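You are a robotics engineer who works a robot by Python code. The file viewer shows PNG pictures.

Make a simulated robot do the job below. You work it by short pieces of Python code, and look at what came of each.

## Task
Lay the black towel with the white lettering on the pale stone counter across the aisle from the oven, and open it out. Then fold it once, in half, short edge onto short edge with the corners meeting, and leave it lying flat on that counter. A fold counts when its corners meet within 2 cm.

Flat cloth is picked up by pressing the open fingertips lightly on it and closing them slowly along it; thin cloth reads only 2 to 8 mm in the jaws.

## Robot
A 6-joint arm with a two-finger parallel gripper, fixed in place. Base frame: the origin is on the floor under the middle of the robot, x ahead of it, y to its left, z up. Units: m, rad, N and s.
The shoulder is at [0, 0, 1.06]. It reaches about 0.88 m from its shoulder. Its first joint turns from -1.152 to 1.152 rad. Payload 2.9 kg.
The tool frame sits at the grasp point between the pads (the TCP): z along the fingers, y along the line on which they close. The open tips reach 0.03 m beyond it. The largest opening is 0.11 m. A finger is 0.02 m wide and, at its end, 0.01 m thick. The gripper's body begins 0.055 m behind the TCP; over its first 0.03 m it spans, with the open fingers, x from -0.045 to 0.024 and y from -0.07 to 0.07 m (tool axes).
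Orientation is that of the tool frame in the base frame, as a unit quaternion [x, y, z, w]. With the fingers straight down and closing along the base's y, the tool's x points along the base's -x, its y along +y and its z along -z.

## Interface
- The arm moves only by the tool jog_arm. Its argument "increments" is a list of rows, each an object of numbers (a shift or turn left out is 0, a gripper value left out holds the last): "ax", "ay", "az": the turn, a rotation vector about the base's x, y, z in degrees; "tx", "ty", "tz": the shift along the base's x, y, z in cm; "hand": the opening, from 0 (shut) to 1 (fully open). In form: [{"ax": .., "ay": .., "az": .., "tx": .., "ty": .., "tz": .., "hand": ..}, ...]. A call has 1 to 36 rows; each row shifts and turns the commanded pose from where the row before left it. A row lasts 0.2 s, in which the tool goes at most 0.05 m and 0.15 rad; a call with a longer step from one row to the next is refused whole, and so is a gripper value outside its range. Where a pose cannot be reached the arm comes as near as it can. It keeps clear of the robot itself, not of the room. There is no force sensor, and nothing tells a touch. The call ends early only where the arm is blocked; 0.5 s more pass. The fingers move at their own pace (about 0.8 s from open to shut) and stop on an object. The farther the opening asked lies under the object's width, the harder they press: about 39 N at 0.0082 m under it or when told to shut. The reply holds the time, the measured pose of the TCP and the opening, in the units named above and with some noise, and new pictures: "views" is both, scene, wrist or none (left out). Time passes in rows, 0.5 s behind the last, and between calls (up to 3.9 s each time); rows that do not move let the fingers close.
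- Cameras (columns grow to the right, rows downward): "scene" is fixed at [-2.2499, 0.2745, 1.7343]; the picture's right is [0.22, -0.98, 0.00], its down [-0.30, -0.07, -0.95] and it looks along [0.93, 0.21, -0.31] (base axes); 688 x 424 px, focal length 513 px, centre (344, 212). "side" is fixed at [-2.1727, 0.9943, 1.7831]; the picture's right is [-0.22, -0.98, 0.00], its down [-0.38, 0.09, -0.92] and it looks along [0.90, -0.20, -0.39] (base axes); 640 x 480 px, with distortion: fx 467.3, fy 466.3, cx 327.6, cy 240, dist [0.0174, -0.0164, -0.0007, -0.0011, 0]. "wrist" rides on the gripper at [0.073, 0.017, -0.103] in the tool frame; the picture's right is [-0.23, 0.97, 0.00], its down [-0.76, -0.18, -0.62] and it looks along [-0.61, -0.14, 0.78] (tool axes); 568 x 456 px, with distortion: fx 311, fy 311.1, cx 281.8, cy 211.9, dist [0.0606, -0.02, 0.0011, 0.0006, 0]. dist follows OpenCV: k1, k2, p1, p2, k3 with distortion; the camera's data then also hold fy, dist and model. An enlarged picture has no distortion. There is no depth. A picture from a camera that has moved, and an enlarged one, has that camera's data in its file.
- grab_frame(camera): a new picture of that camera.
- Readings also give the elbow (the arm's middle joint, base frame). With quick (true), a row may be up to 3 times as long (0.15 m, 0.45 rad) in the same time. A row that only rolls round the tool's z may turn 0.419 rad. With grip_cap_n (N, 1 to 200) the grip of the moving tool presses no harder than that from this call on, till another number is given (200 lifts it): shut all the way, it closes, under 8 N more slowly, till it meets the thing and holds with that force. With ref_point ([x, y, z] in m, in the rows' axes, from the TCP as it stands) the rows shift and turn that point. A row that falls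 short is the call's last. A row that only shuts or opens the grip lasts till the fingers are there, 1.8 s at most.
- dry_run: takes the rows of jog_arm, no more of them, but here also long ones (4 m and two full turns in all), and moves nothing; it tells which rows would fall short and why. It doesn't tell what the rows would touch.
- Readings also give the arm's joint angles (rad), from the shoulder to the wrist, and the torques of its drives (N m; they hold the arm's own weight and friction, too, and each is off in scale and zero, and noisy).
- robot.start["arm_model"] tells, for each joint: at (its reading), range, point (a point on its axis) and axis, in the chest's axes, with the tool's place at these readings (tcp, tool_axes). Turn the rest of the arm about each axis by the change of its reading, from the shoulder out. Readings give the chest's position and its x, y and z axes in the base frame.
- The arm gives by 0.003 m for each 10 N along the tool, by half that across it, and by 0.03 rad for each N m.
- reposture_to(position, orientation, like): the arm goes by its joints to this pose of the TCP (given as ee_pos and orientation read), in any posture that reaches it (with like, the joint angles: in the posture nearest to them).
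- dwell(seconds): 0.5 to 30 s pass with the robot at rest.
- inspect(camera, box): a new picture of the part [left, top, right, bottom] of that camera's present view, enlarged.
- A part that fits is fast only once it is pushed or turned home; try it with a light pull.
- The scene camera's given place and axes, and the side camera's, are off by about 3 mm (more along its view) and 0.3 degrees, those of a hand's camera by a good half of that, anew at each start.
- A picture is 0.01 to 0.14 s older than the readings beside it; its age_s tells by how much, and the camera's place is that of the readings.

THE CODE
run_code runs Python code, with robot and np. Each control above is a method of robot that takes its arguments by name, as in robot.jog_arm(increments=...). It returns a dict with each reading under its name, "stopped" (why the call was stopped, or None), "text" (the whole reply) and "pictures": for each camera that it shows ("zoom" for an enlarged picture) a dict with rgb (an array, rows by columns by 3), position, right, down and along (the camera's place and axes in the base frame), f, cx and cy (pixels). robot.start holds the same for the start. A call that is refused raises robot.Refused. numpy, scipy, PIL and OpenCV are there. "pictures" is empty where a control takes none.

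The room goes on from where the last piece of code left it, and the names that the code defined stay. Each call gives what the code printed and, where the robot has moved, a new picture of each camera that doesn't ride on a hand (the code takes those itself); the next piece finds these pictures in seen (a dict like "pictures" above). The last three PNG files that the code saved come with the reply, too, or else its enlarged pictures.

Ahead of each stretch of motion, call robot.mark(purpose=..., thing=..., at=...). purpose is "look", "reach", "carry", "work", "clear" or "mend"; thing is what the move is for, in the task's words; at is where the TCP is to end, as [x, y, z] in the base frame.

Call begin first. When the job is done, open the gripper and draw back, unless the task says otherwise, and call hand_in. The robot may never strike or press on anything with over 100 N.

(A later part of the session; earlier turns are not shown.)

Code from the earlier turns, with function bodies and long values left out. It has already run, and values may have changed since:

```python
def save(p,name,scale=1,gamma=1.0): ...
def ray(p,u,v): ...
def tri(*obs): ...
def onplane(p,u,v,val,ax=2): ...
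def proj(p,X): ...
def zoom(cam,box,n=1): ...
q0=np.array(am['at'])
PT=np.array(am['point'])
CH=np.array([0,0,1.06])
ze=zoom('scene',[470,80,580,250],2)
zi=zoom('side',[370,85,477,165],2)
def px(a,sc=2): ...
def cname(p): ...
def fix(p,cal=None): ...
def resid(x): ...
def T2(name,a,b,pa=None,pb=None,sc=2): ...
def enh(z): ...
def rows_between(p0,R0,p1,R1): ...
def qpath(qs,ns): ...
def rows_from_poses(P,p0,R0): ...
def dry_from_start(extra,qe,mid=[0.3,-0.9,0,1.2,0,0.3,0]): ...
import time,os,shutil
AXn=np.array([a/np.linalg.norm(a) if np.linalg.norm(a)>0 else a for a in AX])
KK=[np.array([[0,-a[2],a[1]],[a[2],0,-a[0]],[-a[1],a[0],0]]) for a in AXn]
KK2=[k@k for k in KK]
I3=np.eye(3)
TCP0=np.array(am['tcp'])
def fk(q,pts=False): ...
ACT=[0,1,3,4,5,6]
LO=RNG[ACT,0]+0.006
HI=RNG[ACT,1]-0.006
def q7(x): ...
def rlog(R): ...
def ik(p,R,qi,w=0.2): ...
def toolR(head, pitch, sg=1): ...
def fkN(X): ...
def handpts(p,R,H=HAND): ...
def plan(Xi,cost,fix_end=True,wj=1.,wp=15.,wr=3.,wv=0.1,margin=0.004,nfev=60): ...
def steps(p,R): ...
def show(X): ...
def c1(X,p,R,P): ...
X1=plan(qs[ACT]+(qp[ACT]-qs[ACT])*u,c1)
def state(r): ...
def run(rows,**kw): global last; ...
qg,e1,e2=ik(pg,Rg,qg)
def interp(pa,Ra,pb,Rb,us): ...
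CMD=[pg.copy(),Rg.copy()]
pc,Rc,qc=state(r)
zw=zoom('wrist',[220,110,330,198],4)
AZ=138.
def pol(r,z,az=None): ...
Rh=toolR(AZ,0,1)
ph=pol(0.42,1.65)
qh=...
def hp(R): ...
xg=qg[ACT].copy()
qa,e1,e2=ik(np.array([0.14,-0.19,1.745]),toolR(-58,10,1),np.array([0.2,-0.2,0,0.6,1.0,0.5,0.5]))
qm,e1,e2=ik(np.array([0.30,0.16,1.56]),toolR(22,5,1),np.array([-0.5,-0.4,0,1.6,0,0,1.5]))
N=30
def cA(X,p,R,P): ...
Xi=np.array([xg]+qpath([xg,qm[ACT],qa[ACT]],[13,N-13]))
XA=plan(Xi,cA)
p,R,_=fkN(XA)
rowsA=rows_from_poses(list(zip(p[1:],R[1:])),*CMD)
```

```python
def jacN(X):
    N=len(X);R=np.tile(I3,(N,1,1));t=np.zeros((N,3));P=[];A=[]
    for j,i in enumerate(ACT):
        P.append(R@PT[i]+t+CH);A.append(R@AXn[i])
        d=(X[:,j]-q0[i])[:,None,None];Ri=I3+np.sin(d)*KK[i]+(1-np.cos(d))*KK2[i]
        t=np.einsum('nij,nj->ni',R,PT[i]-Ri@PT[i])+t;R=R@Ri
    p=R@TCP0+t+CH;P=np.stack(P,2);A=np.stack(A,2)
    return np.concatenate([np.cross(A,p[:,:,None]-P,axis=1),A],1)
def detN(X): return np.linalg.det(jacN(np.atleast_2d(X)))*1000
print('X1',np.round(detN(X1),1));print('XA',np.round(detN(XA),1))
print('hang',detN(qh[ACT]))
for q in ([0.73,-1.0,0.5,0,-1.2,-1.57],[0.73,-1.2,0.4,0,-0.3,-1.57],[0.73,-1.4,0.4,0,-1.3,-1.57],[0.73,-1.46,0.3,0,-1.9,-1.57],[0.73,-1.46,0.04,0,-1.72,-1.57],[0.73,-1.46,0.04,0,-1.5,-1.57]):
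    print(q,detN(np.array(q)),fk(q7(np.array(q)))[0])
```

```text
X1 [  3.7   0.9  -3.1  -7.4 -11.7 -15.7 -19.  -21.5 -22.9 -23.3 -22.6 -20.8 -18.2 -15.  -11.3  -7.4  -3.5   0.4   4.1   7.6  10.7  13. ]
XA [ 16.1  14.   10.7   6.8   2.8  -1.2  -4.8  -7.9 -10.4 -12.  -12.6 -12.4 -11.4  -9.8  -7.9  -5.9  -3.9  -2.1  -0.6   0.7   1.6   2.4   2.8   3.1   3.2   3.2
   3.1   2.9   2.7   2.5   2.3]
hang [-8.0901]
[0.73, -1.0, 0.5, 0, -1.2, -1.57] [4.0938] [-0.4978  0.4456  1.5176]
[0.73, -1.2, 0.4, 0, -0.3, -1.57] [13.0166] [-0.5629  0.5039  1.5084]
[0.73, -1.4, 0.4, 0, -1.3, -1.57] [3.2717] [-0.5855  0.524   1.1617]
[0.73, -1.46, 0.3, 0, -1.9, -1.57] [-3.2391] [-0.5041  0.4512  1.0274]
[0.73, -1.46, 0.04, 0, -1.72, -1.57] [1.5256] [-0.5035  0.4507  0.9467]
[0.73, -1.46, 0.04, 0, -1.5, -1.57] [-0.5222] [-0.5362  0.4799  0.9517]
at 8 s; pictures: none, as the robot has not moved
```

```python
WO=np.diag([1,1,1,.3,.3,.3])
def nullcost(X,lam=0.02):
    M=0.5*(X[1:]+X[:-1]);J=WO@jacN(M);d=np.diff(X,axis=0)
    return lam**2*np.linalg.solve(J.transpose(0,2,1)@J+lam**2*np.eye(6),d[:,:,None])[:,:,0]
def track(X,lam=0.01,off=np.zeros(3),sub=2,it=20):
    p,R,_=fkN(X);x=X[0].copy();out=[x.copy()];err=[]
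    for i in range(1,len(X)):
        for pt,Rt in interp(p[i-1],R[i-1],p[i],R[i],np.arange(1,sub+1)/sub):
            for k in range(it):
                a,b,_=fkN(x[None]);e=WO@np.r_[pt+off-a[0],rlog(Rt@b[0].T)]
                if np.linalg.norm(e)<2e-4: break
                J=WO@jacN(x[None])[0];x=np.clip(x+np.linalg.solve(J.T@J+lam**2*np.eye(6),J.T@e),LO,HI)
        out.append(x.copy());err.append(np.linalg.norm(e))
    return np.array(out),np.array(err)
Rh=toolR(AZ,0,1);ph=pol(0.43,1.66)
qh,e1,e2=ik(ph,Rh,np.array([0.73,-0.7,0,1.1,0,-1.8,-1.57]));print(qh)
N=50
def cA(X,p,R,P):
    dp,dr=steps(p,R);h,t=hp(R)
    return np.r_[200*np.maximum(dp-0.047,0),60*np.maximum(dr-0.143,0),4*dp,1.5*dr,2.0*R[:,2,0],0.02*np.maximum(t-np.interp(np.arange(len(t)),[0,8],[30,18]),0),
        4*(p[12]-np.array([0.32,0.17,1.55])),4*(p[18]-np.array([0.26,0.0,1.71])),2*np.maximum(0.55-X[:,2],0),np.diff(X,1,0).ravel()*0.5,12*nullcost(X).ravel(),5*np.maximum(np.abs(X[:,3])-1.35,0),5*np.maximum(np.abs(X[:,0])-1.0,0)]
way=[xg,[-0.5,0.2,2.35,-0.5,-1.6,1.0],[-0.4,-0.3,1.8,0.1,-0.1,1.5],[-0.1,-0.2,1.0,0.7,0.5,1.0],[0.4,-0.3,0.7,1.2,0.0,0.0],[0.7,-0.6,0.8,0.5,-1.2,-1.2],qh[ACT]]
Xi=np.array([xg]+qpath(way,[5,7,8,12,12,6]))
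t0=time.time();XA=plan(Xi,cA,nfev=80);print(time.time()-t0);show(XA);print(np.round(detN(XA),1))
for lam in (0.003,0.01,0.03):
    for off in ([0,0,0],[.001,-.001,0],[-.001,.001,0]):
        Y,e=track(XA,lam,np.array(off));print(lam,off,np.abs(Y-XA).max().round(2),e.max().round(4))
```

```text
[ 0.733  -0.7617  0.      0.865   0.0007 -1.6741 -1.5701]
59.91855788230896
 0 [-0.57  0.56  2.27 -1.05 -1.98  0.36] [0.426 0.256 1.19 ] hd 10 pitch 28 xtilt -0 step 0.000 0.000 maxx 0.483
 1 [-0.54  0.52  2.29 -1.   -1.9   0.45] [0.428 0.25  1.198] hd 13 pitch 28 xtilt -0 step 0.009 0.048 maxx 0.484
 2 [-0.47  0.46  2.31 -0.96 -1.77  0.53] [0.432 0.242 1.213] hd 17 pitch 27 xtilt -0 step 0.018 0.072 maxx 0.486
 3 [-0.39  0.37  2.32 -0.98 -1.58  0.58] [0.436 0.23  1.233] hd 22 pitch 26 xtilt -0 step 0.024 0.088 maxx 0.488
 4 [-0.28  0.29  2.31 -1.02 -1.37  0.63] [0.44  0.217 1.258] hd 27 pitch 24 xtilt -0 step 0.028 0.096 maxx 0.488
 5 [-0.17  0.21  2.28 -1.07 -1.15  0.69] [0.442 0.202 1.284] hd 32 pitch 23 xtilt -1 step 0.030 0.095 maxx 0.487
 6 [-0.07  0.14  2.23 -1.09 -0.96  0.78] [0.44  0.187 1.313] hd 37 pitch 22 xtilt -1 step 0.032 0.081 maxx 0.482
 7 [ 0.    0.06  2.18 -1.06 -0.81  0.93] [0.435 0.173 1.345] hd 40 pitch 21 xtilt -1 step 0.035 0.052 maxx 0.475
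 8 [ 0.04 -0.03  2.12 -0.98 -0.69  1.1 ] [0.426 0.162 1.379] hd 41 pitch 20 xtilt -1 step 0.038 0.023 maxx 0.465
 9 [ 0.05 -0.13  2.06 -0.86 -0.59  1.26] [0.414 0.153 1.416] hd 39 pitch 19 xtilt -1 step 0.040 0.029 maxx 0.453
10 [ 0.04 -0.22  2.01 -0.73 -0.48  1.41] [0.399 0.144 1.454] hd 36 pitch 18 xtilt -1 step 0.041 0.049 maxx 0.439
11 [ 0.01 -0.31  1.94 -0.6  -0.37  1.52] [0.381 0.134 1.49 ] hd 33 pitch 18 xtilt -1 step 0.042 0.065 maxx 0.423
12 [-0.01 -0.38  1.88 -0.47 -0.25  1.6 ] [0.362 0.12  1.525] hd 28 pitch 18 xtilt -0 step 0.042 0.075 maxx 0.405
13 [-0.02 -0.44  1.81 -0.38 -0.13  1.64] [0.343 0.101 1.557] hd 23 pitch 18 xtilt -0 step 0.041 0.083 maxx 0.388
14 [-0.   -0.48  1.74 -0.3  -0.02  1.66] [0.322 0.079 1.585] hd 18 pitch 18 xtilt -0 step 0.042 0.087 maxx 0.369
15 [ 0.03 -0.52  1.67 -0.25  0.09  1.67] [0.3   0.055 1.61 ] hd 13 pitch 18 xtilt -0 step 0.042 0.093 maxx 0.348
16 [ 0.08 -0.56  1.6  -0.2   0.2   1.68] [0.275 0.03  1.632] hd 7 pitch 18 xtilt -0 step 0.041 0.099 maxx 0.324
17 [ 0.14 -0.59  1.53 -0.16  0.3   1.66] [0.248 0.006 1.651] hd 1 pitch 18 xtilt -0 step 0.041 0.107 maxx 0.297
18 [ 0.2  -0.62  1.48 -0.11  0.39  1.64] [ 0.217 -0.016  1.665] hd -5 pitch 18 xtilt -0 step 0.041 0.114 maxx 0.266
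19 [ 0.27 -0.67  1.44 -0.06  0.48  1.61] [ 0.181 -0.036  1.675] hd -12 pitch 18 xtilt -0 step 0.042 0.124 maxx 0.229
20 [ 0.35 -0.71  1.41  0.    0.55  1.56] [ 0.143 -0.052  1.68 ] hd -20 pitch 18 xtilt -0 step 0.042 0.133 maxx 0.189
21 [ 0.42 -0.75  1.38  0.08  0.62  1.5 ] [ 0.103 -0.066  1.682] hd -28 pitch 18 xtilt -0 step 0.042 0.139 maxx 0.146
22 [ 0.48 -0.79  1.35  0.18  0.67  1.41] [ 0.062 -0.076  1.682] hd -36 pitch 18 xtilt -0 step 0.042 0.142 maxx 0.102
23 [ 0.54 -0.82  1.33  0.29  0.71  1.3 ] [ 0.021 -0.084  1.68 ] hd -44 pitch 18 xtilt -0 step 0.042 0.143 maxx 0.056
24 [ 0.59 -0.85  1.31  0.41  0.73  1.18] [-0.02  -0.088  1.676] hd -52 pitch 19 xtilt -0 step 0.041 0.143 maxx 0.010
25 [ 0.64 -0.88  1.29  0.54  0.73  1.05] [-0.061 -0.09   1.672] hd -61 pitch 19 xtilt -0 step 0.041 0.143 maxx -0.025
26 [ 0.68 -0.89  1.26  0.67  0.71  0.91] [-0.101 -0.089  1.667] hd -69 pitch 19 xtilt -0 step 0.041 0.143 maxx -0.047
27 [ 0.71 -0.91  1.23  0.8   0.66  0.77] [-0.141 -0.085  1.662] hd -77 pitch 19 xtilt -0 step 0.041 0.143 maxx -0.070
28 [ 0.73 -0.92  1.2   0.91  0.6   0.64] [-0.181 -0.078  1.658] hd -85 pitch 19 xtilt 0 step 0.041 0.143 maxx -0.094
29 [ 0.74 -0.93  1.17  1.01  0.52  0.51] [-0.221 -0.069  1.653] hd -93 pitch 19 xtilt 0 step 0.041 0.143 maxx -0.120
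30 [ 0.74 -0.93  1.12  1.1   0.42  0.39] [-0.26  -0.057  1.65 ] hd -102 pitch 19 xtilt 0 step 0.041 0.143 maxx -0.148
31 [ 0.73 -0.93  1.07  1.16  0.31  0.28] [-0.299 -0.042  1.647] hd -110 pitch 19 xtilt 0 step 0.042 0.143 maxx -0.177
32 [ 0.72 -0.92  1.01  1.21  0.19  0.16] [-0.337 -0.026  1.645] hd -118 pitch 19 xtilt 0 step 0.042 0.143 maxx -0.209
33 [ 0.7  -0.92  0.95  1.23  0.05  0.05] [-0.375 -0.007  1.645] hd -126 pitch 19 xtilt 0 step 0.042 0.143 maxx -0.242
34 [ 0.67 -0.92  0.89  1.23 -0.09 -0.06] [-0.411  0.013  1.645] hd -134 pitch 19 xtilt -0 step 0.041 0.143 maxx -0.276
35 [ 0.64 -0.91  0.83  1.2  -0.23 -0.18] [-0.444  0.034  1.646] hd -143 pitch 20 xtilt -0 step 0.040 0.142 maxx -0.311
36 [ 0.61 -0.91  0.77  1.13 -0.36 -0.31] [-0.475  0.057  1.648] hd -151 pitch 20 xtilt -0 step 0.038 0.142 maxx -0.346
37 [ 0.57 -0.91  0.72  1.04 -0.49 -0.45] [-0.502  0.08   1.651] hd -159 pitch 20 xtilt -0 step 0.035 0.140 maxx -0.373
38 [ 0.54 -0.91  0.68  0.91 -0.6  -0.61] [-0.524  0.103  1.654] hd -166 pitch 21 xtilt -0 step 0.032 0.137 maxx -0.392
39 [ 0.5  -0.92  0.65  0.76 -0.69 -0.78] [-0.54   0.127  1.658] hd -174 pitch 22 xtilt -0 step 0.029 0.133 maxx -0.408
40 [ 0.47 -0.92  0.63  0.59 -0.77 -0.96] [-0.548  0.151  1.662] hd 179 pitch 22 xtilt -0 step 0.026 0.127 maxx -0.417
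41 [ 0.45 -0.92  0.62  0.42 -0.82 -1.14] [-0.549  0.174  1.667] hd 172 pitch 22 xtilt -0 step 0.024 0.118 maxx -0.414
42 [ 0.44 -0.91  0.62  0.27 -0.88 -1.29] [-0.541  0.196  1.671] hd 166 pitch 22 xtilt -0 step 0.024 0.108 maxx -0.404
43 [ 0.44 -0.9   0.64  0.16 -0.95 -1.41] [-0.524  0.217  1.675] hd 160 pitch 20 xtilt 0 step 0.027 0.096 maxx -0.387
44 [ 0.47 -0.88  0.67  0.08 -1.04 -1.49] [-0.498  0.236  1.678] hd 156 pitch 18 xtilt 0 step 0.032 0.087 maxx -0.363
45 [ 0.51 -0.86  0.71  0.05 -1.15 -1.52] [-0.466  0.252  1.678] hd 152 pitch 15 xtilt 0 step 0.036 0.084 maxx -0.334
46 [ 0.56 -0.84  0.75  0.04 -1.28 -1.53] [-0.431  0.265  1.677] hd 149 pitch 12 xtilt 0 step 0.038 0.087 maxx -0.303
47 [ 0.61 -0.81  0.79  0.03 -1.41 -1.54] [-0.395  0.275  1.673] hd 145 pitch 8 xtilt 0 step 0.037 0.087 maxx -0.271
48 [ 0.66 -0.79  0.83  0.02 -1.53 -1.54] [-0.362  0.282  1.669] hd 142 pitch 5 xtilt 0 step 0.034 0.081 maxx -0.243
49 [ 0.71 -0.77  0.85  0.01 -1.62 -1.55] [-0.335  0.286  1.664] hd 139 pitch 2 xtilt 0 step 0.027 0.066 maxx -0.221
50 [ 0.73 -0.76  0.87  0.   -1.67 -1.57] [-0.32   0.288  1.66 ] hd 138 pitch 0 xtilt 0 step 0.016 0.039 maxx -0.208
[ 16.1  14.   10.1   5.   -0.8  -6.4 -11.3 -15.  -17.2 -18.2 -18.1 -17.1 -15.3 -12.9  -9.9  -6.6  -3.2   0.3   3.7   6.9   9.9  12.3  14.2  15.5  16.4  16.9
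  17.3  17.6  18.1  18.6  19.2  19.8  20.3  20.5  20.4  20.   19.2  18.1  16.7  15.1  13.4  11.7  10.2   8.8   7.    4.6   1.8  -1.   -3.5  -5.3  -6.2]
0.003 [0, 0, 0] 0.04 0.0002
0.003 [0.001, -0.001, 0] 0.29 0.0002
0.003 [-0.001, 0.001, 0] 0.17 0.0002
0.01 [0, 0, 0] 0.03 0.0002
0.01 [0.001, -0.001, 0] 0.03 0.0006
0.01 [-0.001, 0.001, 0] 0.05 0.0005
0.03 [0, 0, 0] 0.01 0.0002
0.03 [0.001, -0.001, 0] 0.02 0.0007
0.03 [-0.001, 0.001, 0] 0.05 0.0008
at 8 s; pictures: none, as the robot has not moved
```

```python
def armclear(p,R,P):
    tips=p+0.03*R[:,:,2]
    pts=[P[:,1]+(P[:,2]-P[:,1])*u for u in (0,.5,1)]+[P[:,2]+(P[:,3]-P[:,2])*u for u in (.5,)]
    return np.stack([np.linalg.norm((a-tips)[:,:2],axis=1) for a in pts],1)
def cA(X,p,R,P):
    dp,dr=steps(p,R);h,t=hp(R);n=np.arange(len(X))
    need=np.interp(n,[0,14,20,40,46],[0.0,0.2,0.26,0.26,0.17])
    return np.r_[200*np.maximum(dp-0.047,0),60*np.maximum(dr-0.143,0),4*dp,1.5*dr,2.0*R[:,2,0],0.02*np.maximum(t-np.interp(n,[0,8],[30,15]),0),
        4*(p[12]-np.array([0.32,0.16,1.56])),4*(p[19]-np.array([0.26,-0.03,1.73])),2*np.maximum(0.5-X[:,2],0),np.diff(X,1,0).ravel()*0.5,12*nullcost(X).ravel(),5*np.maximum(np.abs(X[:,3])-1.4,0),5*np.maximum(np.abs(X[:,0])-1.0,0),
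        15*np.maximum(need[:,None]-armclear(p,R,P),0).ravel(),30*np.maximum(p[:,0]-np.interp(n,[0,2,10,60],[0.427,0.42,0.345,0.345]),0),10*np.maximum(np.hypot(p[:,0],p[:,1])[25:]-0.44,0)]
way=[xg,[-0.5,0.2,2.4,-0.8,-1.6,0.8],[-0.4,-0.3,1.8,0.1,-0.1,1.5],[0.1,-0.2,0.8,0.3,0.7,1.3],[0.6,-0.25,0.55,1.3,0.0,0.0],[0.7,-0.5,0.6,0.9,-1.1,-0.8],qh[ACT]]
Xi=np.array([xg]+qpath(way,[5,7,8,14,11,5]))
t0=time.time();XA=plan(Xi,cA,nfev=80);print(time.time()-t0);show(XA);print(np.round(detN(XA),1));print(np.round(armclear(*fkN(XA)).min(1),2))
for lam in (0.003,0.01,0.03):
    for off in ([0,0,0],[.001,-.001,0],[-.001,.001,0]):
        Y,e=track(XA,lam,np.array(off));print(lam,off,np.abs(Y-XA).max().round(2),e.max().round(4))
```

```text
80.05042314529419
 0 [-0.57  0.56  2.27 -1.05 -1.98  0.36] [0.426 0.256 1.19 ] hd 10 pitch 28 xtilt -0 step 0.000 0.000 maxx 0.483
 1 [-0.55  0.51  2.31 -0.97 -1.9   0.47] [0.422 0.252 1.199] hd 13 pitch 28 xtilt -0 step 0.010 0.061 maxx 0.478
 2 [-0.5   0.42  2.36 -0.93 -1.76  0.57] [0.416 0.246 1.216] hd 19 pitch 27 xtilt -0 step 0.019 0.093 maxx 0.469
 3 [-0.42  0.31  2.39 -0.94 -1.55  0.63] [0.409 0.24  1.24 ] hd 25 pitch 25 xtilt -0 step 0.026 0.114 maxx 0.459
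 4 [-0.32  0.19  2.39 -0.99 -1.31  0.68] [0.401 0.231 1.268] hd 32 pitch 23 xtilt -1 step 0.030 0.123 maxx 0.447
 5 [-0.2   0.08  2.37 -1.04 -1.06  0.75] [0.392 0.221 1.297] hd 39 pitch 21 xtilt -1 step 0.032 0.118 maxx 0.433
 6 [-0.12 -0.01  2.32 -1.05 -0.85  0.88] [0.383 0.212 1.328] hd 44 pitch 20 xtilt -2 step 0.034 0.092 maxx 0.420
 7 [-0.07 -0.11  2.25 -0.98 -0.7   1.06] [0.373 0.206 1.362] hd 46 pitch 18 xtilt -2 step 0.036 0.049 maxx 0.409
 8 [-0.08 -0.21  2.17 -0.84 -0.57  1.24] [0.364 0.201 1.398] hd 45 pitch 17 xtilt -1 step 0.038 0.028 maxx 0.398
 9 [-0.13 -0.3   2.1  -0.66 -0.46  1.41] [0.354 0.197 1.435] hd 43 pitch 16 xtilt -1 step 0.038 0.051 maxx 0.390
10 [-0.21 -0.36  2.02 -0.47 -0.35  1.51] [0.347 0.19  1.47 ] hd 38 pitch 16 xtilt -1 step 0.037 0.075 maxx 0.384
11 [-0.3  -0.39  1.93 -0.27 -0.25  1.57] [0.345 0.179 1.504] hd 33 pitch 16 xtilt -1 step 0.035 0.092 maxx 0.385
12 [-0.39 -0.4   1.85 -0.08 -0.16  1.57] [0.345 0.164 1.534] hd 27 pitch 16 xtilt -1 step 0.034 0.102 maxx 0.387
13 [-0.45 -0.4   1.76  0.09 -0.08  1.55] [0.346 0.143 1.561] hd 21 pitch 17 xtilt -0 step 0.034 0.109 maxx 0.390
14 [-0.49 -0.4   1.68  0.23 -0.01  1.5 ] [0.345 0.117 1.585] hd 14 pitch 17 xtilt -0 step 0.035 0.112 maxx 0.391
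15 [-0.51 -0.4   1.6   0.36  0.05  1.44] [0.341 0.087 1.607] hd 8 pitch 17 xtilt -0 step 0.037 0.112 maxx 0.388
16 [-0.51 -0.41  1.53  0.46  0.1   1.37] [0.332 0.053 1.627] hd 2 pitch 17 xtilt -0 step 0.040 0.109 maxx 0.380
17 [-0.48 -0.42  1.46  0.54  0.15  1.3 ] [0.318 0.016 1.644] hd -4 pitch 17 xtilt -0 step 0.043 0.106 maxx 0.365
18 [-0.43 -0.44  1.4   0.6   0.2   1.23] [ 0.298 -0.022  1.66 ] hd -11 pitch 17 xtilt -0 step 0.046 0.106 maxx 0.345
19 [-0.37 -0.45  1.35  0.65  0.24  1.16] [ 0.274 -0.061  1.671] hd -17 pitch 17 xtilt -0 step 0.047 0.111 maxx 0.319
20 [-0.29 -0.48  1.32  0.7   0.27  1.1 ] [ 0.245 -0.098  1.678] hd -24 pitch 17 xtilt -0 step 0.047 0.121 maxx 0.289
21 [-0.21 -0.5   1.29  0.76  0.29  1.04] [ 0.214 -0.132  1.683] hd -31 pitch 17 xtilt -0 step 0.047 0.129 maxx 0.254
22 [-0.13 -0.51  1.26  0.81  0.3   0.98] [ 0.179 -0.162  1.685] hd -39 pitch 16 xtilt 0 step 0.046 0.135 maxx 0.215
23 [-0.04 -0.53  1.24  0.87  0.3   0.92] [ 0.141 -0.187  1.686] hd -47 pitch 16 xtilt 0 step 0.045 0.139 maxx 0.173
24 [ 0.04 -0.54  1.21  0.93  0.3   0.86] [ 0.101 -0.207  1.687] hd -55 pitch 15 xtilt 0 step 0.045 0.141 maxx 0.127
25 [ 0.12 -0.55  1.18  0.99  0.29  0.8 ] [ 0.058 -0.221  1.688] hd -63 pitch 15 xtilt 0 step 0.045 0.140 maxx 0.099
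26 [ 0.19 -0.57  1.15  1.05  0.27  0.73] [ 0.013 -0.227  1.689] hd -71 pitch 15 xtilt 0 step 0.046 0.135 maxx 0.071
27 [ 0.25 -0.58  1.11  1.11  0.24  0.64] [-0.034 -0.228  1.691] hd -78 pitch 15 xtilt 0 step 0.047 0.129 maxx 0.039
28 [ 0.29 -0.59  1.06  1.16  0.19  0.55] [-0.081 -0.223  1.693] hd -85 pitch 15 xtilt 0 step 0.047 0.126 maxx 0.006
29 [ 0.3  -0.61  1.    1.22  0.13  0.45] [-0.127 -0.216  1.695] hd -93 pitch 15 xtilt -0 step 0.047 0.126 maxx -0.028
30 [ 0.31 -0.61  0.94  1.27  0.04  0.35] [-0.173 -0.207  1.698] hd -100 pitch 16 xtilt -0 step 0.047 0.127 maxx -0.063
31 [ 0.29 -0.62  0.86  1.29 -0.07  0.23] [-0.218 -0.196  1.701] hd -107 pitch 16 xtilt -0 step 0.046 0.128 maxx -0.099
32 [ 0.27 -0.62  0.79  1.3  -0.2   0.12] [-0.262 -0.185  1.704] hd -114 pitch 17 xtilt -0 step 0.045 0.130 maxx -0.136
33 [ 0.25 -0.62  0.72  1.27 -0.32 -0.01] [-0.303 -0.171  1.709] hd -122 pitch 18 xtilt -0 step 0.043 0.132 maxx -0.171
34 [ 0.22 -0.63  0.66  1.21 -0.45 -0.14] [-0.34  -0.156  1.714] hd -130 pitch 19 xtilt -0 step 0.041 0.134 maxx -0.206
35 [ 0.19 -0.63  0.61  1.13 -0.58 -0.29] [-0.373 -0.139  1.721] hd -137 pitch 20 xtilt -1 step 0.038 0.135 maxx -0.239
36 [ 0.16 -0.64  0.57  1.01 -0.69 -0.45] [-0.401 -0.119  1.729] hd -145 pitch 22 xtilt -1 step 0.035 0.135 maxx -0.270
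37 [ 0.14 -0.65  0.54  0.86 -0.77 -0.62] [-0.423 -0.095  1.737] hd -152 pitch 23 xtilt -1 step 0.033 0.133 maxx -0.296
38 [ 0.14 -0.65  0.52  0.71 -0.84 -0.8 ] [-0.439 -0.068  1.746] hd -159 pitch 24 xtilt -1 step 0.032 0.129 maxx -0.307
39 [ 0.14 -0.65  0.51  0.55 -0.88 -0.98] [-0.448 -0.037  1.753] hd -166 pitch 25 xtilt -1 step 0.033 0.124 maxx -0.314
40 [ 0.15 -0.65  0.5   0.41 -0.91 -1.14] [-0.452 -0.004  1.759] hd -173 pitch 26 xtilt -1 step 0.035 0.121 maxx -0.318
41 [ 0.18 -0.65  0.51  0.29 -0.95 -1.27] [-0.45   0.033  1.762] hd -180 pitch 26 xtilt -1 step 0.036 0.117 maxx -0.318
42 [ 0.23 -0.65  0.52  0.2  -1.   -1.36] [-0.443  0.071  1.761] hd 173 pitch 25 xtilt -0 step 0.039 0.114 maxx -0.307
43 [ 0.3  -0.65  0.55  0.14 -1.07 -1.42] [-0.432  0.109  1.755] hd 167 pitch 23 xtilt 0 step 0.040 0.113 maxx -0.295
44 [ 0.37 -0.66  0.59  0.11 -1.16 -1.45] [-0.417  0.146  1.746] hd 161 pitch 20 xtilt 0 step 0.041 0.113 maxx -0.280
45 [ 0.45 -0.67  0.64  0.09 -1.26 -1.47] [-0.399  0.181  1.733] hd 156 pitch 16 xtilt 1 step 0.041 0.114 maxx -0.265
46 [ 0.53 -0.69  0.7   0.08 -1.37 -1.48] [-0.379  0.212  1.717] hd 151 pitch 12 xtilt 1 step 0.040 0.113 maxx -0.249
47 [ 0.6  -0.71  0.75  0.07 -1.48 -1.49] [-0.359  0.238  1.699] hd 146 pitch 8 xtilt 1 step 0.038 0.107 maxx -0.235
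48 [ 0.66 -0.73  0.8   0.06 -1.57 -1.5 ] [-0.342  0.261  1.682] hd 142 pitch 4 xtilt 0 step 0.033 0.093 maxx -0.223
49 [ 0.71 -0.75  0.84  0.03 -1.64 -1.53] [-0.328  0.278  1.668] hd 139 pitch 2 xtilt 0 step 0.026 0.069 maxx -0.213
50 [ 0.73 -0.76  0.87  0.   -1.67 -1.57] [-0.32   0.288  1.66 ] hd 138 pitch 0 xtilt 0 step 0.015 0.037 maxx -0.208
[ 16.1  13.8   9.6   4.2  -1.5  -6.7 -10.8 -13.5 -14.9 -15.4 -15.3 -15.2 -14.8 -14.2 -13.4 -12.1 -10.4  -8.2  -6.   -3.7  -1.8  -0.2   1.2   2.3   3.2   4.1
   5.1   6.2   7.3   8.3   9.2   9.8  10.2  10.3  10.1   9.7   9.1   8.2   7.1   5.9   5.    4.3   3.7   3.1   2.1   0.9  -0.6  -2.4  -4.1  -5.4  -6.2]
[0.25 0.26 0.27 0.3  0.32 0.34 0.35 0.36 0.38 0.39 0.4  0.41 0.4  0.4  0.39 0.38 0.36 0.35 0.33 0.31 0.29 0.28 0.27 0.26 0.26 0.26 0.26 0.26 0.26 0.28 0.28
 0.28 0.28 0.28 0.27 0.27 0.27 0.27 0.26 0.26 0.25 0.25 0.25 0.25 0.25 0.24 0.24 0.24 0.23 0.23 0.23]
0.003 [0, 0, 0] 0.1 0.0002
0.003 [0.001, -0.001, 0] 0.24 0.0007
0.003 [-0.001, 0.001, 0] 0.44 0.0005
0.01 [0, 0, 0] 0.06 0.0002
0.01 [0.001, -0.001, 0] 0.14 0.0008
0.01 [-0.001, 0.001, 0] 0.3 0.0006
0.03 [0, 0, 0] 0.04 0.0002
0.03 [0.001, -0.001, 0] 0.07 0.0009
0.03 [-0.001, 0.001, 0] 0.15 0.0008
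at 8 s; pictures: none, as the robot has not moved
```

```python
from scipy.interpolate import CubicSpline
spA=CubicSpline(np.arange(len(XA)),XA)
u1=list(range(1,15))+[14.9,15.6,16.0];u2=[16.35,17.05]+list(range(18,51))
def rows_q(X,start=None):
    p,R,_=fkN(np.array(X));start=start or CMD
    return rows_from_poses(list(zip(p,R)),*start),[p[-1],R[-1]]
rowsA1,endA1=rows_q(spA(u1))
rowsA2,endA2=rows_q(spA(u2),endA1)
print(robot.dry_run(increments=rowsA1)['text'])
ra,_=rows_q(spA([2,4,6,8,10,12,14,16]+u2[:28]));print(robot.dry_run(increments=ra)['text'])
ra,_=rows_q(spA([2,4,6,8,10,12,14,16,18,20,22,24,26,28]+list(range(29,51))));print(robot.dry_run(increments=ra)['text'])
```

```text
every row is in reach
every row is in reach
would fall short: row 11 (row 11: the arm can't take that pose from this posture; short by 0.054 m and 0.157 rad; another posture of the arm reaches the last pose)
at 8 s; pictures: scene, side
```

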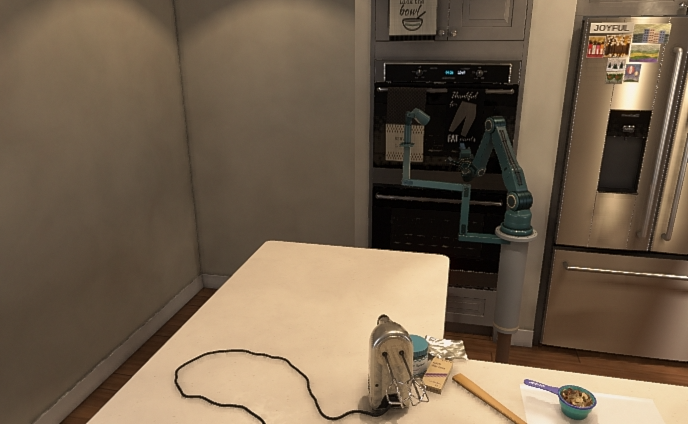

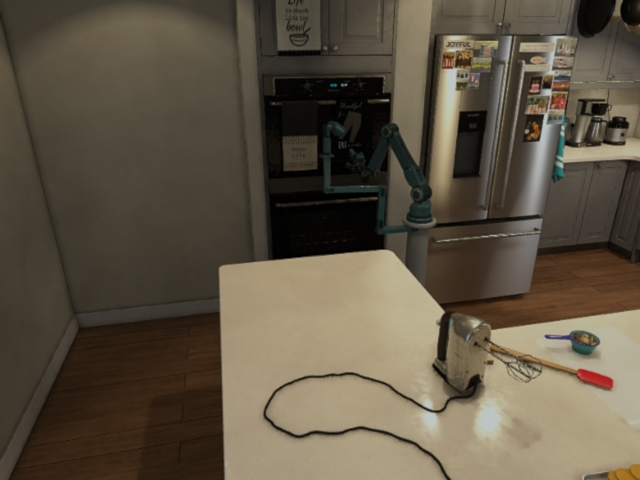

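```python
robot.mark(purpose='carry',thing='black towel with the white lettering',at=[float(v) for v in ph])
r=run(rowsA1,views='wrist');CMD=endA1
pc,Rc,qc=state(r);print(pc-CMD[0],np.degrees(rlog(Rc@CMD[1].T)),qc[ACT]-spA(16))
save(r['pictures']['wrist'],'w.png',2,0.55)
y1=zoom('side',[315,55,455,160],2);save(y1,'b.png',2,0.5)
zw=zoom('wrist',[220,110,330,198],2);save(zw,'a.png',1,0.55)
print(robot.dry_run(increments=rowsA2)['text'])
```

```text
t: 11.9
ee_pos: [0.3331, 0.0541, 1.6272]
orientation: [0.416, 0.426, 0.578, 0.558]
opening: 0.0018
joint angles: [-0.517, -0.4, 0.0, 1.518, 0.469, 0.11, 1.367]
joint torques: [-0.01, -1.74, 0.16, -5.01, -0.29, -1.21, -0.01]
elbow: [-0.1009, -0.0617, 1.4102]
joints allow a turn about the tool's z of: [1.571, -4.363]
chest position: [-0.0004, 0.0, 1.0611]
chest axes: [[1.0, 0.0, 0.0], [0.0, 1.0, 0.0], [0.0, 0.0, 1.0]]
[0.001  0.0012 0.0005] [0.3926 0.2136 0.1725] [-0.0072  0.0064 -0.0119  0.0083  0.0087  0.0004]
would fall short: row 7, 8, 9, 10, 11, 12, 22, 23, 24, 25, 26, 27, 28, 29, 30, 31, 32, 33, 34, 35 (row 7: the arm can't take that pose from this posture; short by 0.045 m and 0.14 rad; another posture of the arm reaches the last pose)
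at 14 s; pictures: scene, side, w.png, b.png, a.png
```

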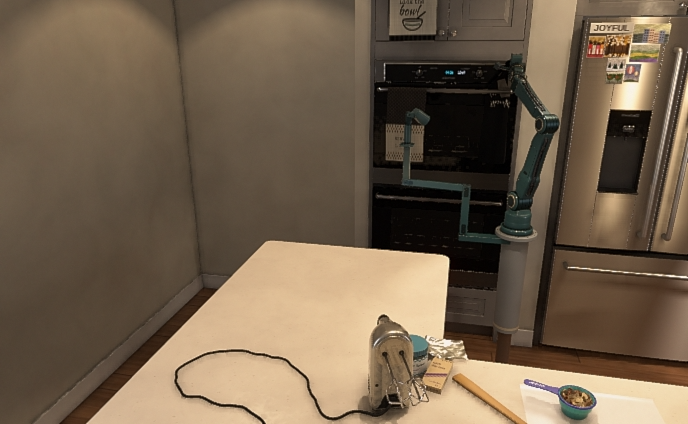

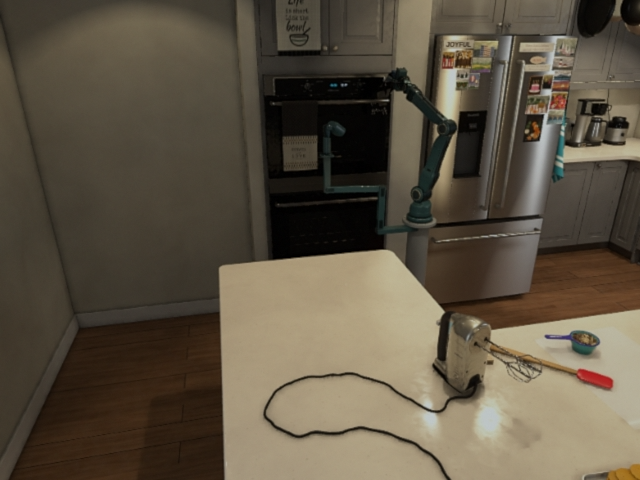

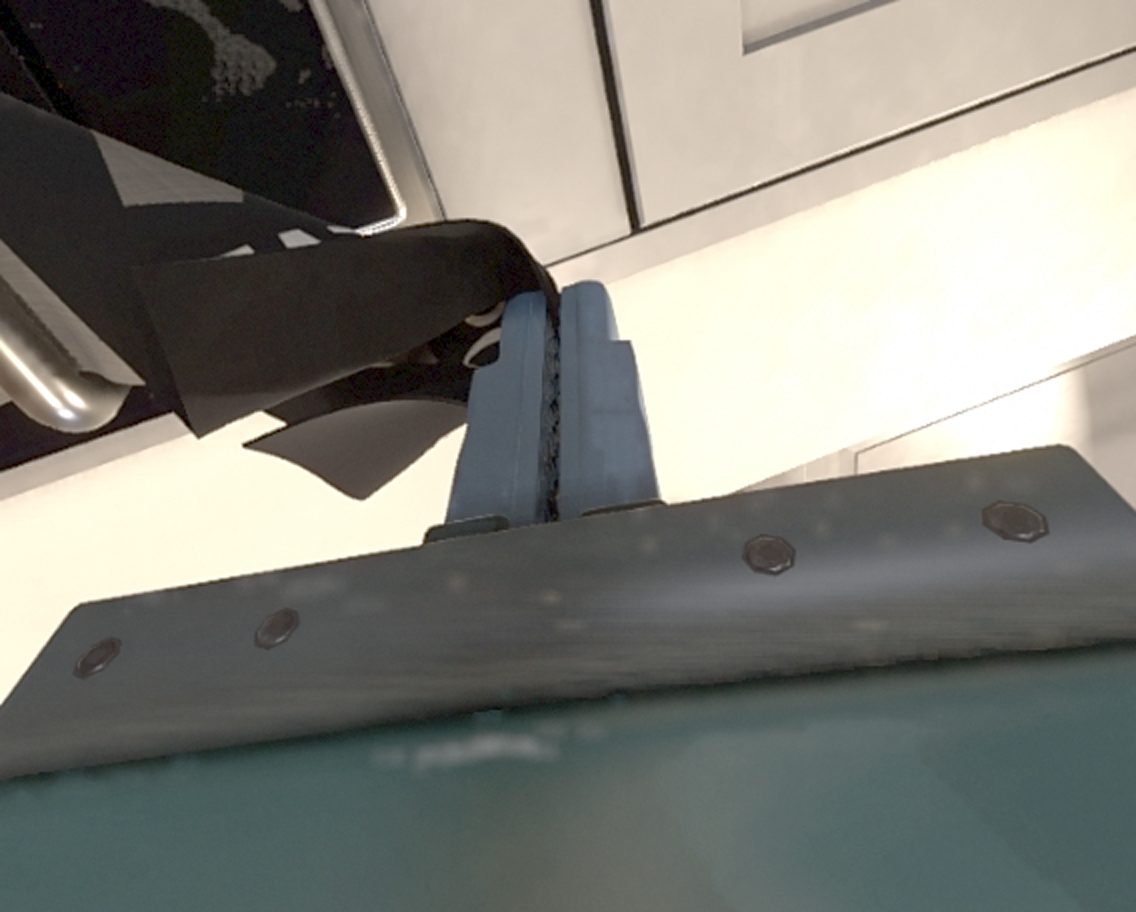

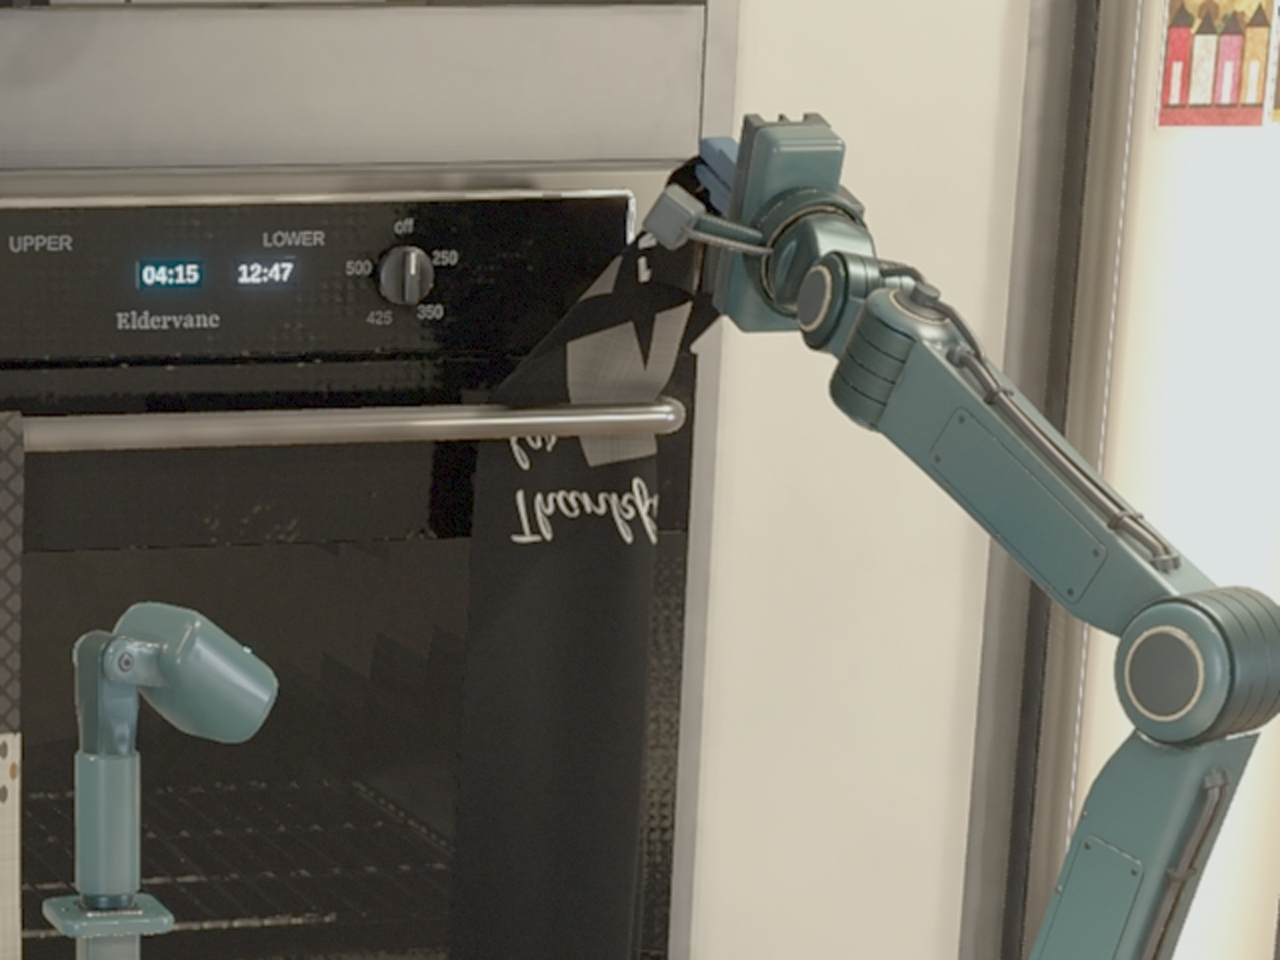

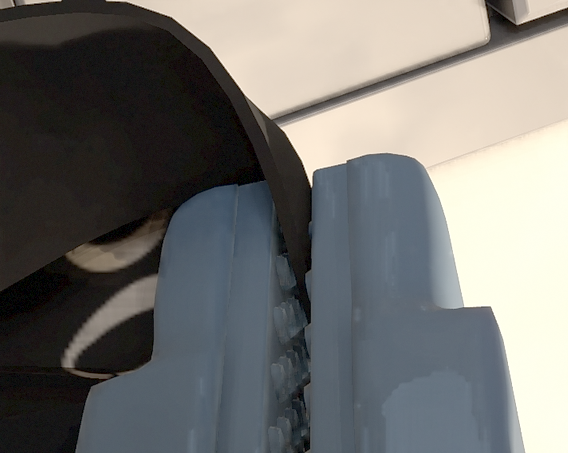

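```python
CMD=[CMD[0]+np.array([0.0007,0.0008,0.0002]),CMD[1]]
xs=ik(CMD[0],CMD[1],qc)[0][ACT];print(xs)
def cB(X,p,R,P):
    dp,dr=steps(p,R);h,t=hp(R);n=np.arange(len(X))
    need=np.interp(n,[0,6,12,26,32],[0.15,0.17,0.24,0.24,0.17])
    return np.r_[200*np.maximum(dp-0.048,0),80*np.maximum(dr-0.145,0),4*dp,1.5*dr,2.0*R[:,2,0],0.02*np.maximum(t-20,0),
        6*np.maximum(1.72-p[6:14,2],0),2*np.maximum(0.5-X[:,2],0),np.diff(X,1,0).ravel()*0.5,30*nullcost(X,0.03).ravel(),5*np.maximum(np.abs(X[:,3])-1.4,0),5*np.maximum(np.abs(X[:,0])-1.0,0),
        15*np.maximum(need[:,None]-armclear(p,R,P),0).ravel(),10*np.maximum(np.hypot(p[:,0],p[:,1])[10:]-0.46,0)]
Xi=spA(np.linspace(16,50,37));Xi[0]=xs
t0=time.time();XB=plan(Xi,cB,nfev=80);print(time.time()-t0);show(XB);print(np.round(detN(XB),1));print(np.round(armclear(*fkN(XB)).min(1),2))
def dry_robust(X,start=None,amp=0.0015):
    start=start or CMD
    for off in ([0,0,0],[amp,0,0],[-amp,0,0],[0,amp,0],[0,-amp,0]):
        rw,e=rows_q(X,[start[0]-np.array(off),start[1]]);print(off,robot.dry_run(increments=rw)['text'])
dry_robust(XB[1:])
```

```text
[-0.5135 -0.4037  1.5275  0.4642  0.1004  1.3653]
40.33062529563904
 0 [-0.51 -0.4   1.53  0.46  0.1   1.37] [0.333 0.054 1.627] hd 2 pitch 17 xtilt -0 step 0.000 0.000 maxx 0.381
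 1 [-0.5  -0.42  1.51  0.48  0.12  1.34] [0.323 0.038 1.635] hd -0 pitch 17 xtilt -0 step 0.021 0.037 maxx 0.371
 2 [-0.46 -0.45  1.48  0.51  0.15  1.3 ] [0.305 0.011 1.649] hd -4 pitch 18 xtilt -0 step 0.034 0.063 maxx 0.354
 3 [-0.41 -0.48  1.44  0.53  0.19  1.25] [ 0.281 -0.021  1.664] hd -8 pitch 19 xtilt -1 step 0.043 0.082 maxx 0.330
 4 [-0.35 -0.51  1.4   0.57  0.22  1.19] [ 0.252 -0.054  1.679] hd -14 pitch 20 xtilt -1 step 0.047 0.097 maxx 0.301
 5 [-0.29 -0.54  1.35  0.61  0.25  1.12] [ 0.219 -0.087  1.693] hd -20 pitch 22 xtilt -1 step 0.048 0.107 maxx 0.268
 6 [-0.21 -0.57  1.31  0.65  0.28  1.06] [ 0.183 -0.117  1.704] hd -27 pitch 22 xtilt -1 step 0.048 0.116 maxx 0.230
 7 [-0.14 -0.59  1.27  0.69  0.29  0.99] [ 0.144 -0.143  1.711] hd -34 pitch 23 xtilt -0 step 0.048 0.123 maxx 0.188
 8 [-0.06 -0.62  1.24  0.74  0.31  0.92] [ 0.101 -0.164  1.715] hd -41 pitch 24 xtilt -0 step 0.048 0.128 maxx 0.141
 9 [ 0.01 -0.65  1.21  0.79  0.31  0.85] [ 0.056 -0.18   1.717] hd -49 pitch 24 xtilt -0 step 0.048 0.132 maxx 0.091
10 [ 0.08 -0.67  1.18  0.85  0.3   0.77] [ 0.009 -0.191  1.715] hd -56 pitch 24 xtilt 0 step 0.048 0.132 maxx 0.039
11 [ 0.14 -0.7   1.16  0.91  0.29  0.69] [-0.038 -0.197  1.713] hd -64 pitch 24 xtilt 0 step 0.048 0.129 maxx 0.005
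12 [ 0.18 -0.74  1.14  0.97  0.26  0.6 ] [-0.086 -0.198  1.708] hd -71 pitch 24 xtilt 1 step 0.048 0.121 maxx -0.027
13 [ 0.21 -0.77  1.11  1.02  0.22  0.51] [-0.133 -0.196  1.703] hd -77 pitch 24 xtilt 0 step 0.047 0.115 maxx -0.061
14 [ 0.21 -0.8   1.09  1.07  0.17  0.41] [-0.178 -0.193  1.696] hd -84 pitch 24 xtilt 0 step 0.046 0.110 maxx -0.095
15 [ 0.21 -0.83  1.06  1.11  0.09  0.3 ] [-0.223 -0.191  1.69 ] hd -90 pitch 24 xtilt 0 step 0.045 0.109 maxx -0.129
16 [ 0.19 -0.86  1.02  1.13  0.01  0.19] [-0.266 -0.19   1.686] hd -96 pitch 25 xtilt -0 step 0.043 0.109 maxx -0.162
17 [ 0.16 -0.88  0.98  1.13 -0.09  0.07] [-0.307 -0.188  1.684] hd -102 pitch 26 xtilt -0 step 0.041 0.111 maxx -0.194
18 [ 0.14 -0.89  0.94  1.1  -0.19 -0.05] [-0.344 -0.185  1.685] hd -108 pitch 27 xtilt -1 step 0.037 0.115 maxx -0.225
19 [ 0.11 -0.9   0.9   1.05 -0.29 -0.18] [-0.377 -0.181  1.689] hd -115 pitch 28 xtilt -1 step 0.034 0.120 maxx -0.253
20 [ 0.08 -0.9   0.86  0.98 -0.38 -0.31] [-0.405 -0.173  1.696] hd -122 pitch 30 xtilt -1 step 0.030 0.125 maxx -0.277
21 [ 0.06 -0.9   0.82  0.89 -0.47 -0.46] [-0.428 -0.161  1.705] hd -129 pitch 32 xtilt -2 step 0.027 0.130 maxx -0.299
22 [ 0.05 -0.89  0.79  0.79 -0.54 -0.6 ] [-0.445 -0.144  1.716] hd -136 pitch 34 xtilt -2 step 0.027 0.133 maxx -0.317
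23 [ 0.05 -0.88  0.77  0.68 -0.59 -0.75] [-0.459 -0.122  1.727] hd -143 pitch 35 xtilt -3 step 0.028 0.135 maxx -0.334
24 [ 0.06 -0.87  0.74  0.58 -0.64 -0.9 ] [-0.47  -0.094  1.736] hd -150 pitch 37 xtilt -3 step 0.031 0.136 maxx -0.341
25 [ 0.08 -0.86  0.72  0.47 -0.67 -1.03] [-0.478 -0.06   1.744] hd -158 pitch 38 xtilt -3 step 0.035 0.137 maxx -0.345
26 [ 0.12 -0.85  0.72  0.37 -0.69 -1.16] [-0.482 -0.022  1.75 ] hd -166 pitch 39 xtilt -3 step 0.039 0.138 maxx -0.347
27 [ 0.16 -0.85  0.72  0.27 -0.72 -1.28] [-0.48   0.021  1.755] hd -174 pitch 39 xtilt -2 step 0.043 0.138 maxx -0.346
28 [ 0.21 -0.85  0.74  0.18 -0.76 -1.37] [-0.472  0.065  1.757] hd 177 pitch 39 xtilt -1 step 0.046 0.136 maxx -0.336
29 [ 0.28 -0.85  0.76  0.11 -0.84 -1.44] [-0.458  0.11   1.755] hd 169 pitch 37 xtilt -0 step 0.047 0.134 maxx -0.319
30 [ 0.36 -0.84  0.79  0.06 -0.94 -1.48] [-0.44   0.154  1.748] hd 162 pitch 33 xtilt 1 step 0.047 0.135 maxx -0.299
31 [ 0.44 -0.82  0.81  0.04 -1.07 -1.51] [-0.418  0.193  1.738] hd 156 pitch 28 xtilt 1 step 0.046 0.138 maxx -0.279
32 [ 0.53 -0.81  0.83  0.02 -1.2  -1.53] [-0.395  0.226  1.724] hd 150 pitch 22 xtilt 1 step 0.043 0.139 maxx -0.259
33 [ 0.6  -0.79  0.84  0.01 -1.35 -1.54] [-0.371  0.252  1.707] hd 146 pitch 16 xtilt 1 step 0.039 0.138 maxx -0.241
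34 [ 0.66 -0.78  0.85  0.01 -1.48 -1.55] [-0.349  0.271  1.688] hd 142 pitch 9 xtilt 1 step 0.034 0.130 maxx -0.225
35 [ 0.71 -0.76  0.86  0.   -1.6  -1.56] [-0.331  0.282  1.672] hd 139 pitch 4 xtilt 0 step 0.027 0.109 maxx -0.214
36 [ 0.73 -0.76  0.87  0.   -1.67 -1.57] [-0.32   0.288  1.66 ] hd 138 pitch 0 xtilt 0 step 0.017 0.067 maxx -0.208
[-10.5  -9.1  -6.9  -4.3  -1.6   0.9   3.1   5.1   6.9   8.6  10.1  11.5  13.1  14.6  16.2  17.7  18.9  19.8  20.3  20.2  19.8  18.9  17.6  16.3  15.   13.9
  13.1  12.5  11.8  10.4   8.3   5.7   2.8  -0.1  -2.8  -4.9  -6.2]
[0.37 0.35 0.33 0.31 0.29 0.26 0.24 0.23 0.22 0.21 0.22 0.22 0.24 0.25 0.25 0.26 0.27 0.26 0.26 0.26 0.25 0.25 0.24 0.24 0.23 0.23 0.23 0.22 0.22 0.21 0.22
 0.22 0.23 0.23 0.23 0.23 0.23]
[0, 0, 0] would fall short: row 5 (row 5: the arm can't take that pose from this posture; short by 0.016 m and 0.035 rad; another posture of the arm reaches the last pose)
[0.0015, 0, 0] every row is in reach
[-0.0015, 0, 0] would fall short: row 5 (row 5: the arm can't take that pose from this posture; short by 0.021 m and 0.052 rad; another posture of the arm reaches the last pose)
[0, 0.0015, 0] would fall short: row 5, 6, 7, 8, 9, 28, 29, 30, 31, 32, 33, 34, 35, 36 (row 5: the arm can't take that pose from this posture; short by 0.021 m and 0.052 rad; another posture of the arm reaches the last pose)
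[0, -0.0015, 0] every row is in reach
at 14 s; pictures: scene, side
```

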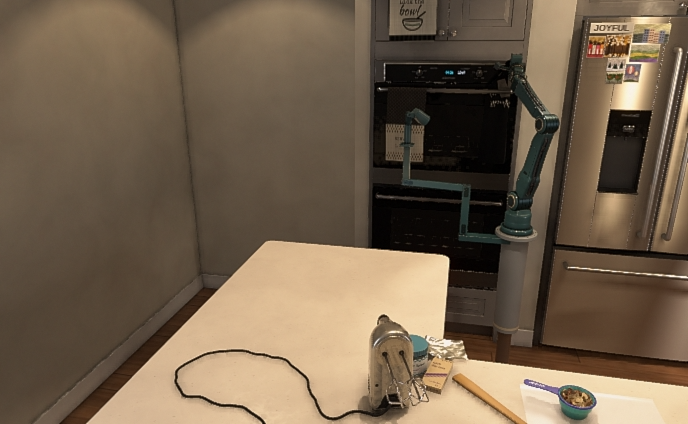

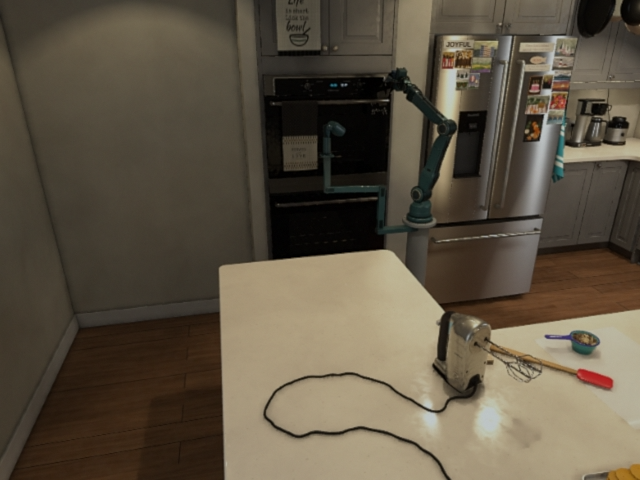

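```python
import importlib.util
print([ (c,shutil.which(c)) for c in ('gcc','cc','clang','g++','tcc')],[(m,importlib.util.find_spec(m) is not None) for m in ('numba','matplotlib','cffi')])
y2=zoom('scene',[455,45,570,166],4);save(y2,'a.png',2,0.42)
y1=zoom('side',[345,62,425,182],4);save(y1,'b.png',2,0.42)
zw=zoom('wrist',[0,60,300,300],4);save(zw,'w.png',2,0.42)
```

```text
[('gcc', None), ('cc', None), ('clang', None), ('g++', None), ('tcc', None)] [('numba', False), ('matplotlib', False), ('cffi', False)]
at 14 s; pictures: a.png, b.png, w.png
```

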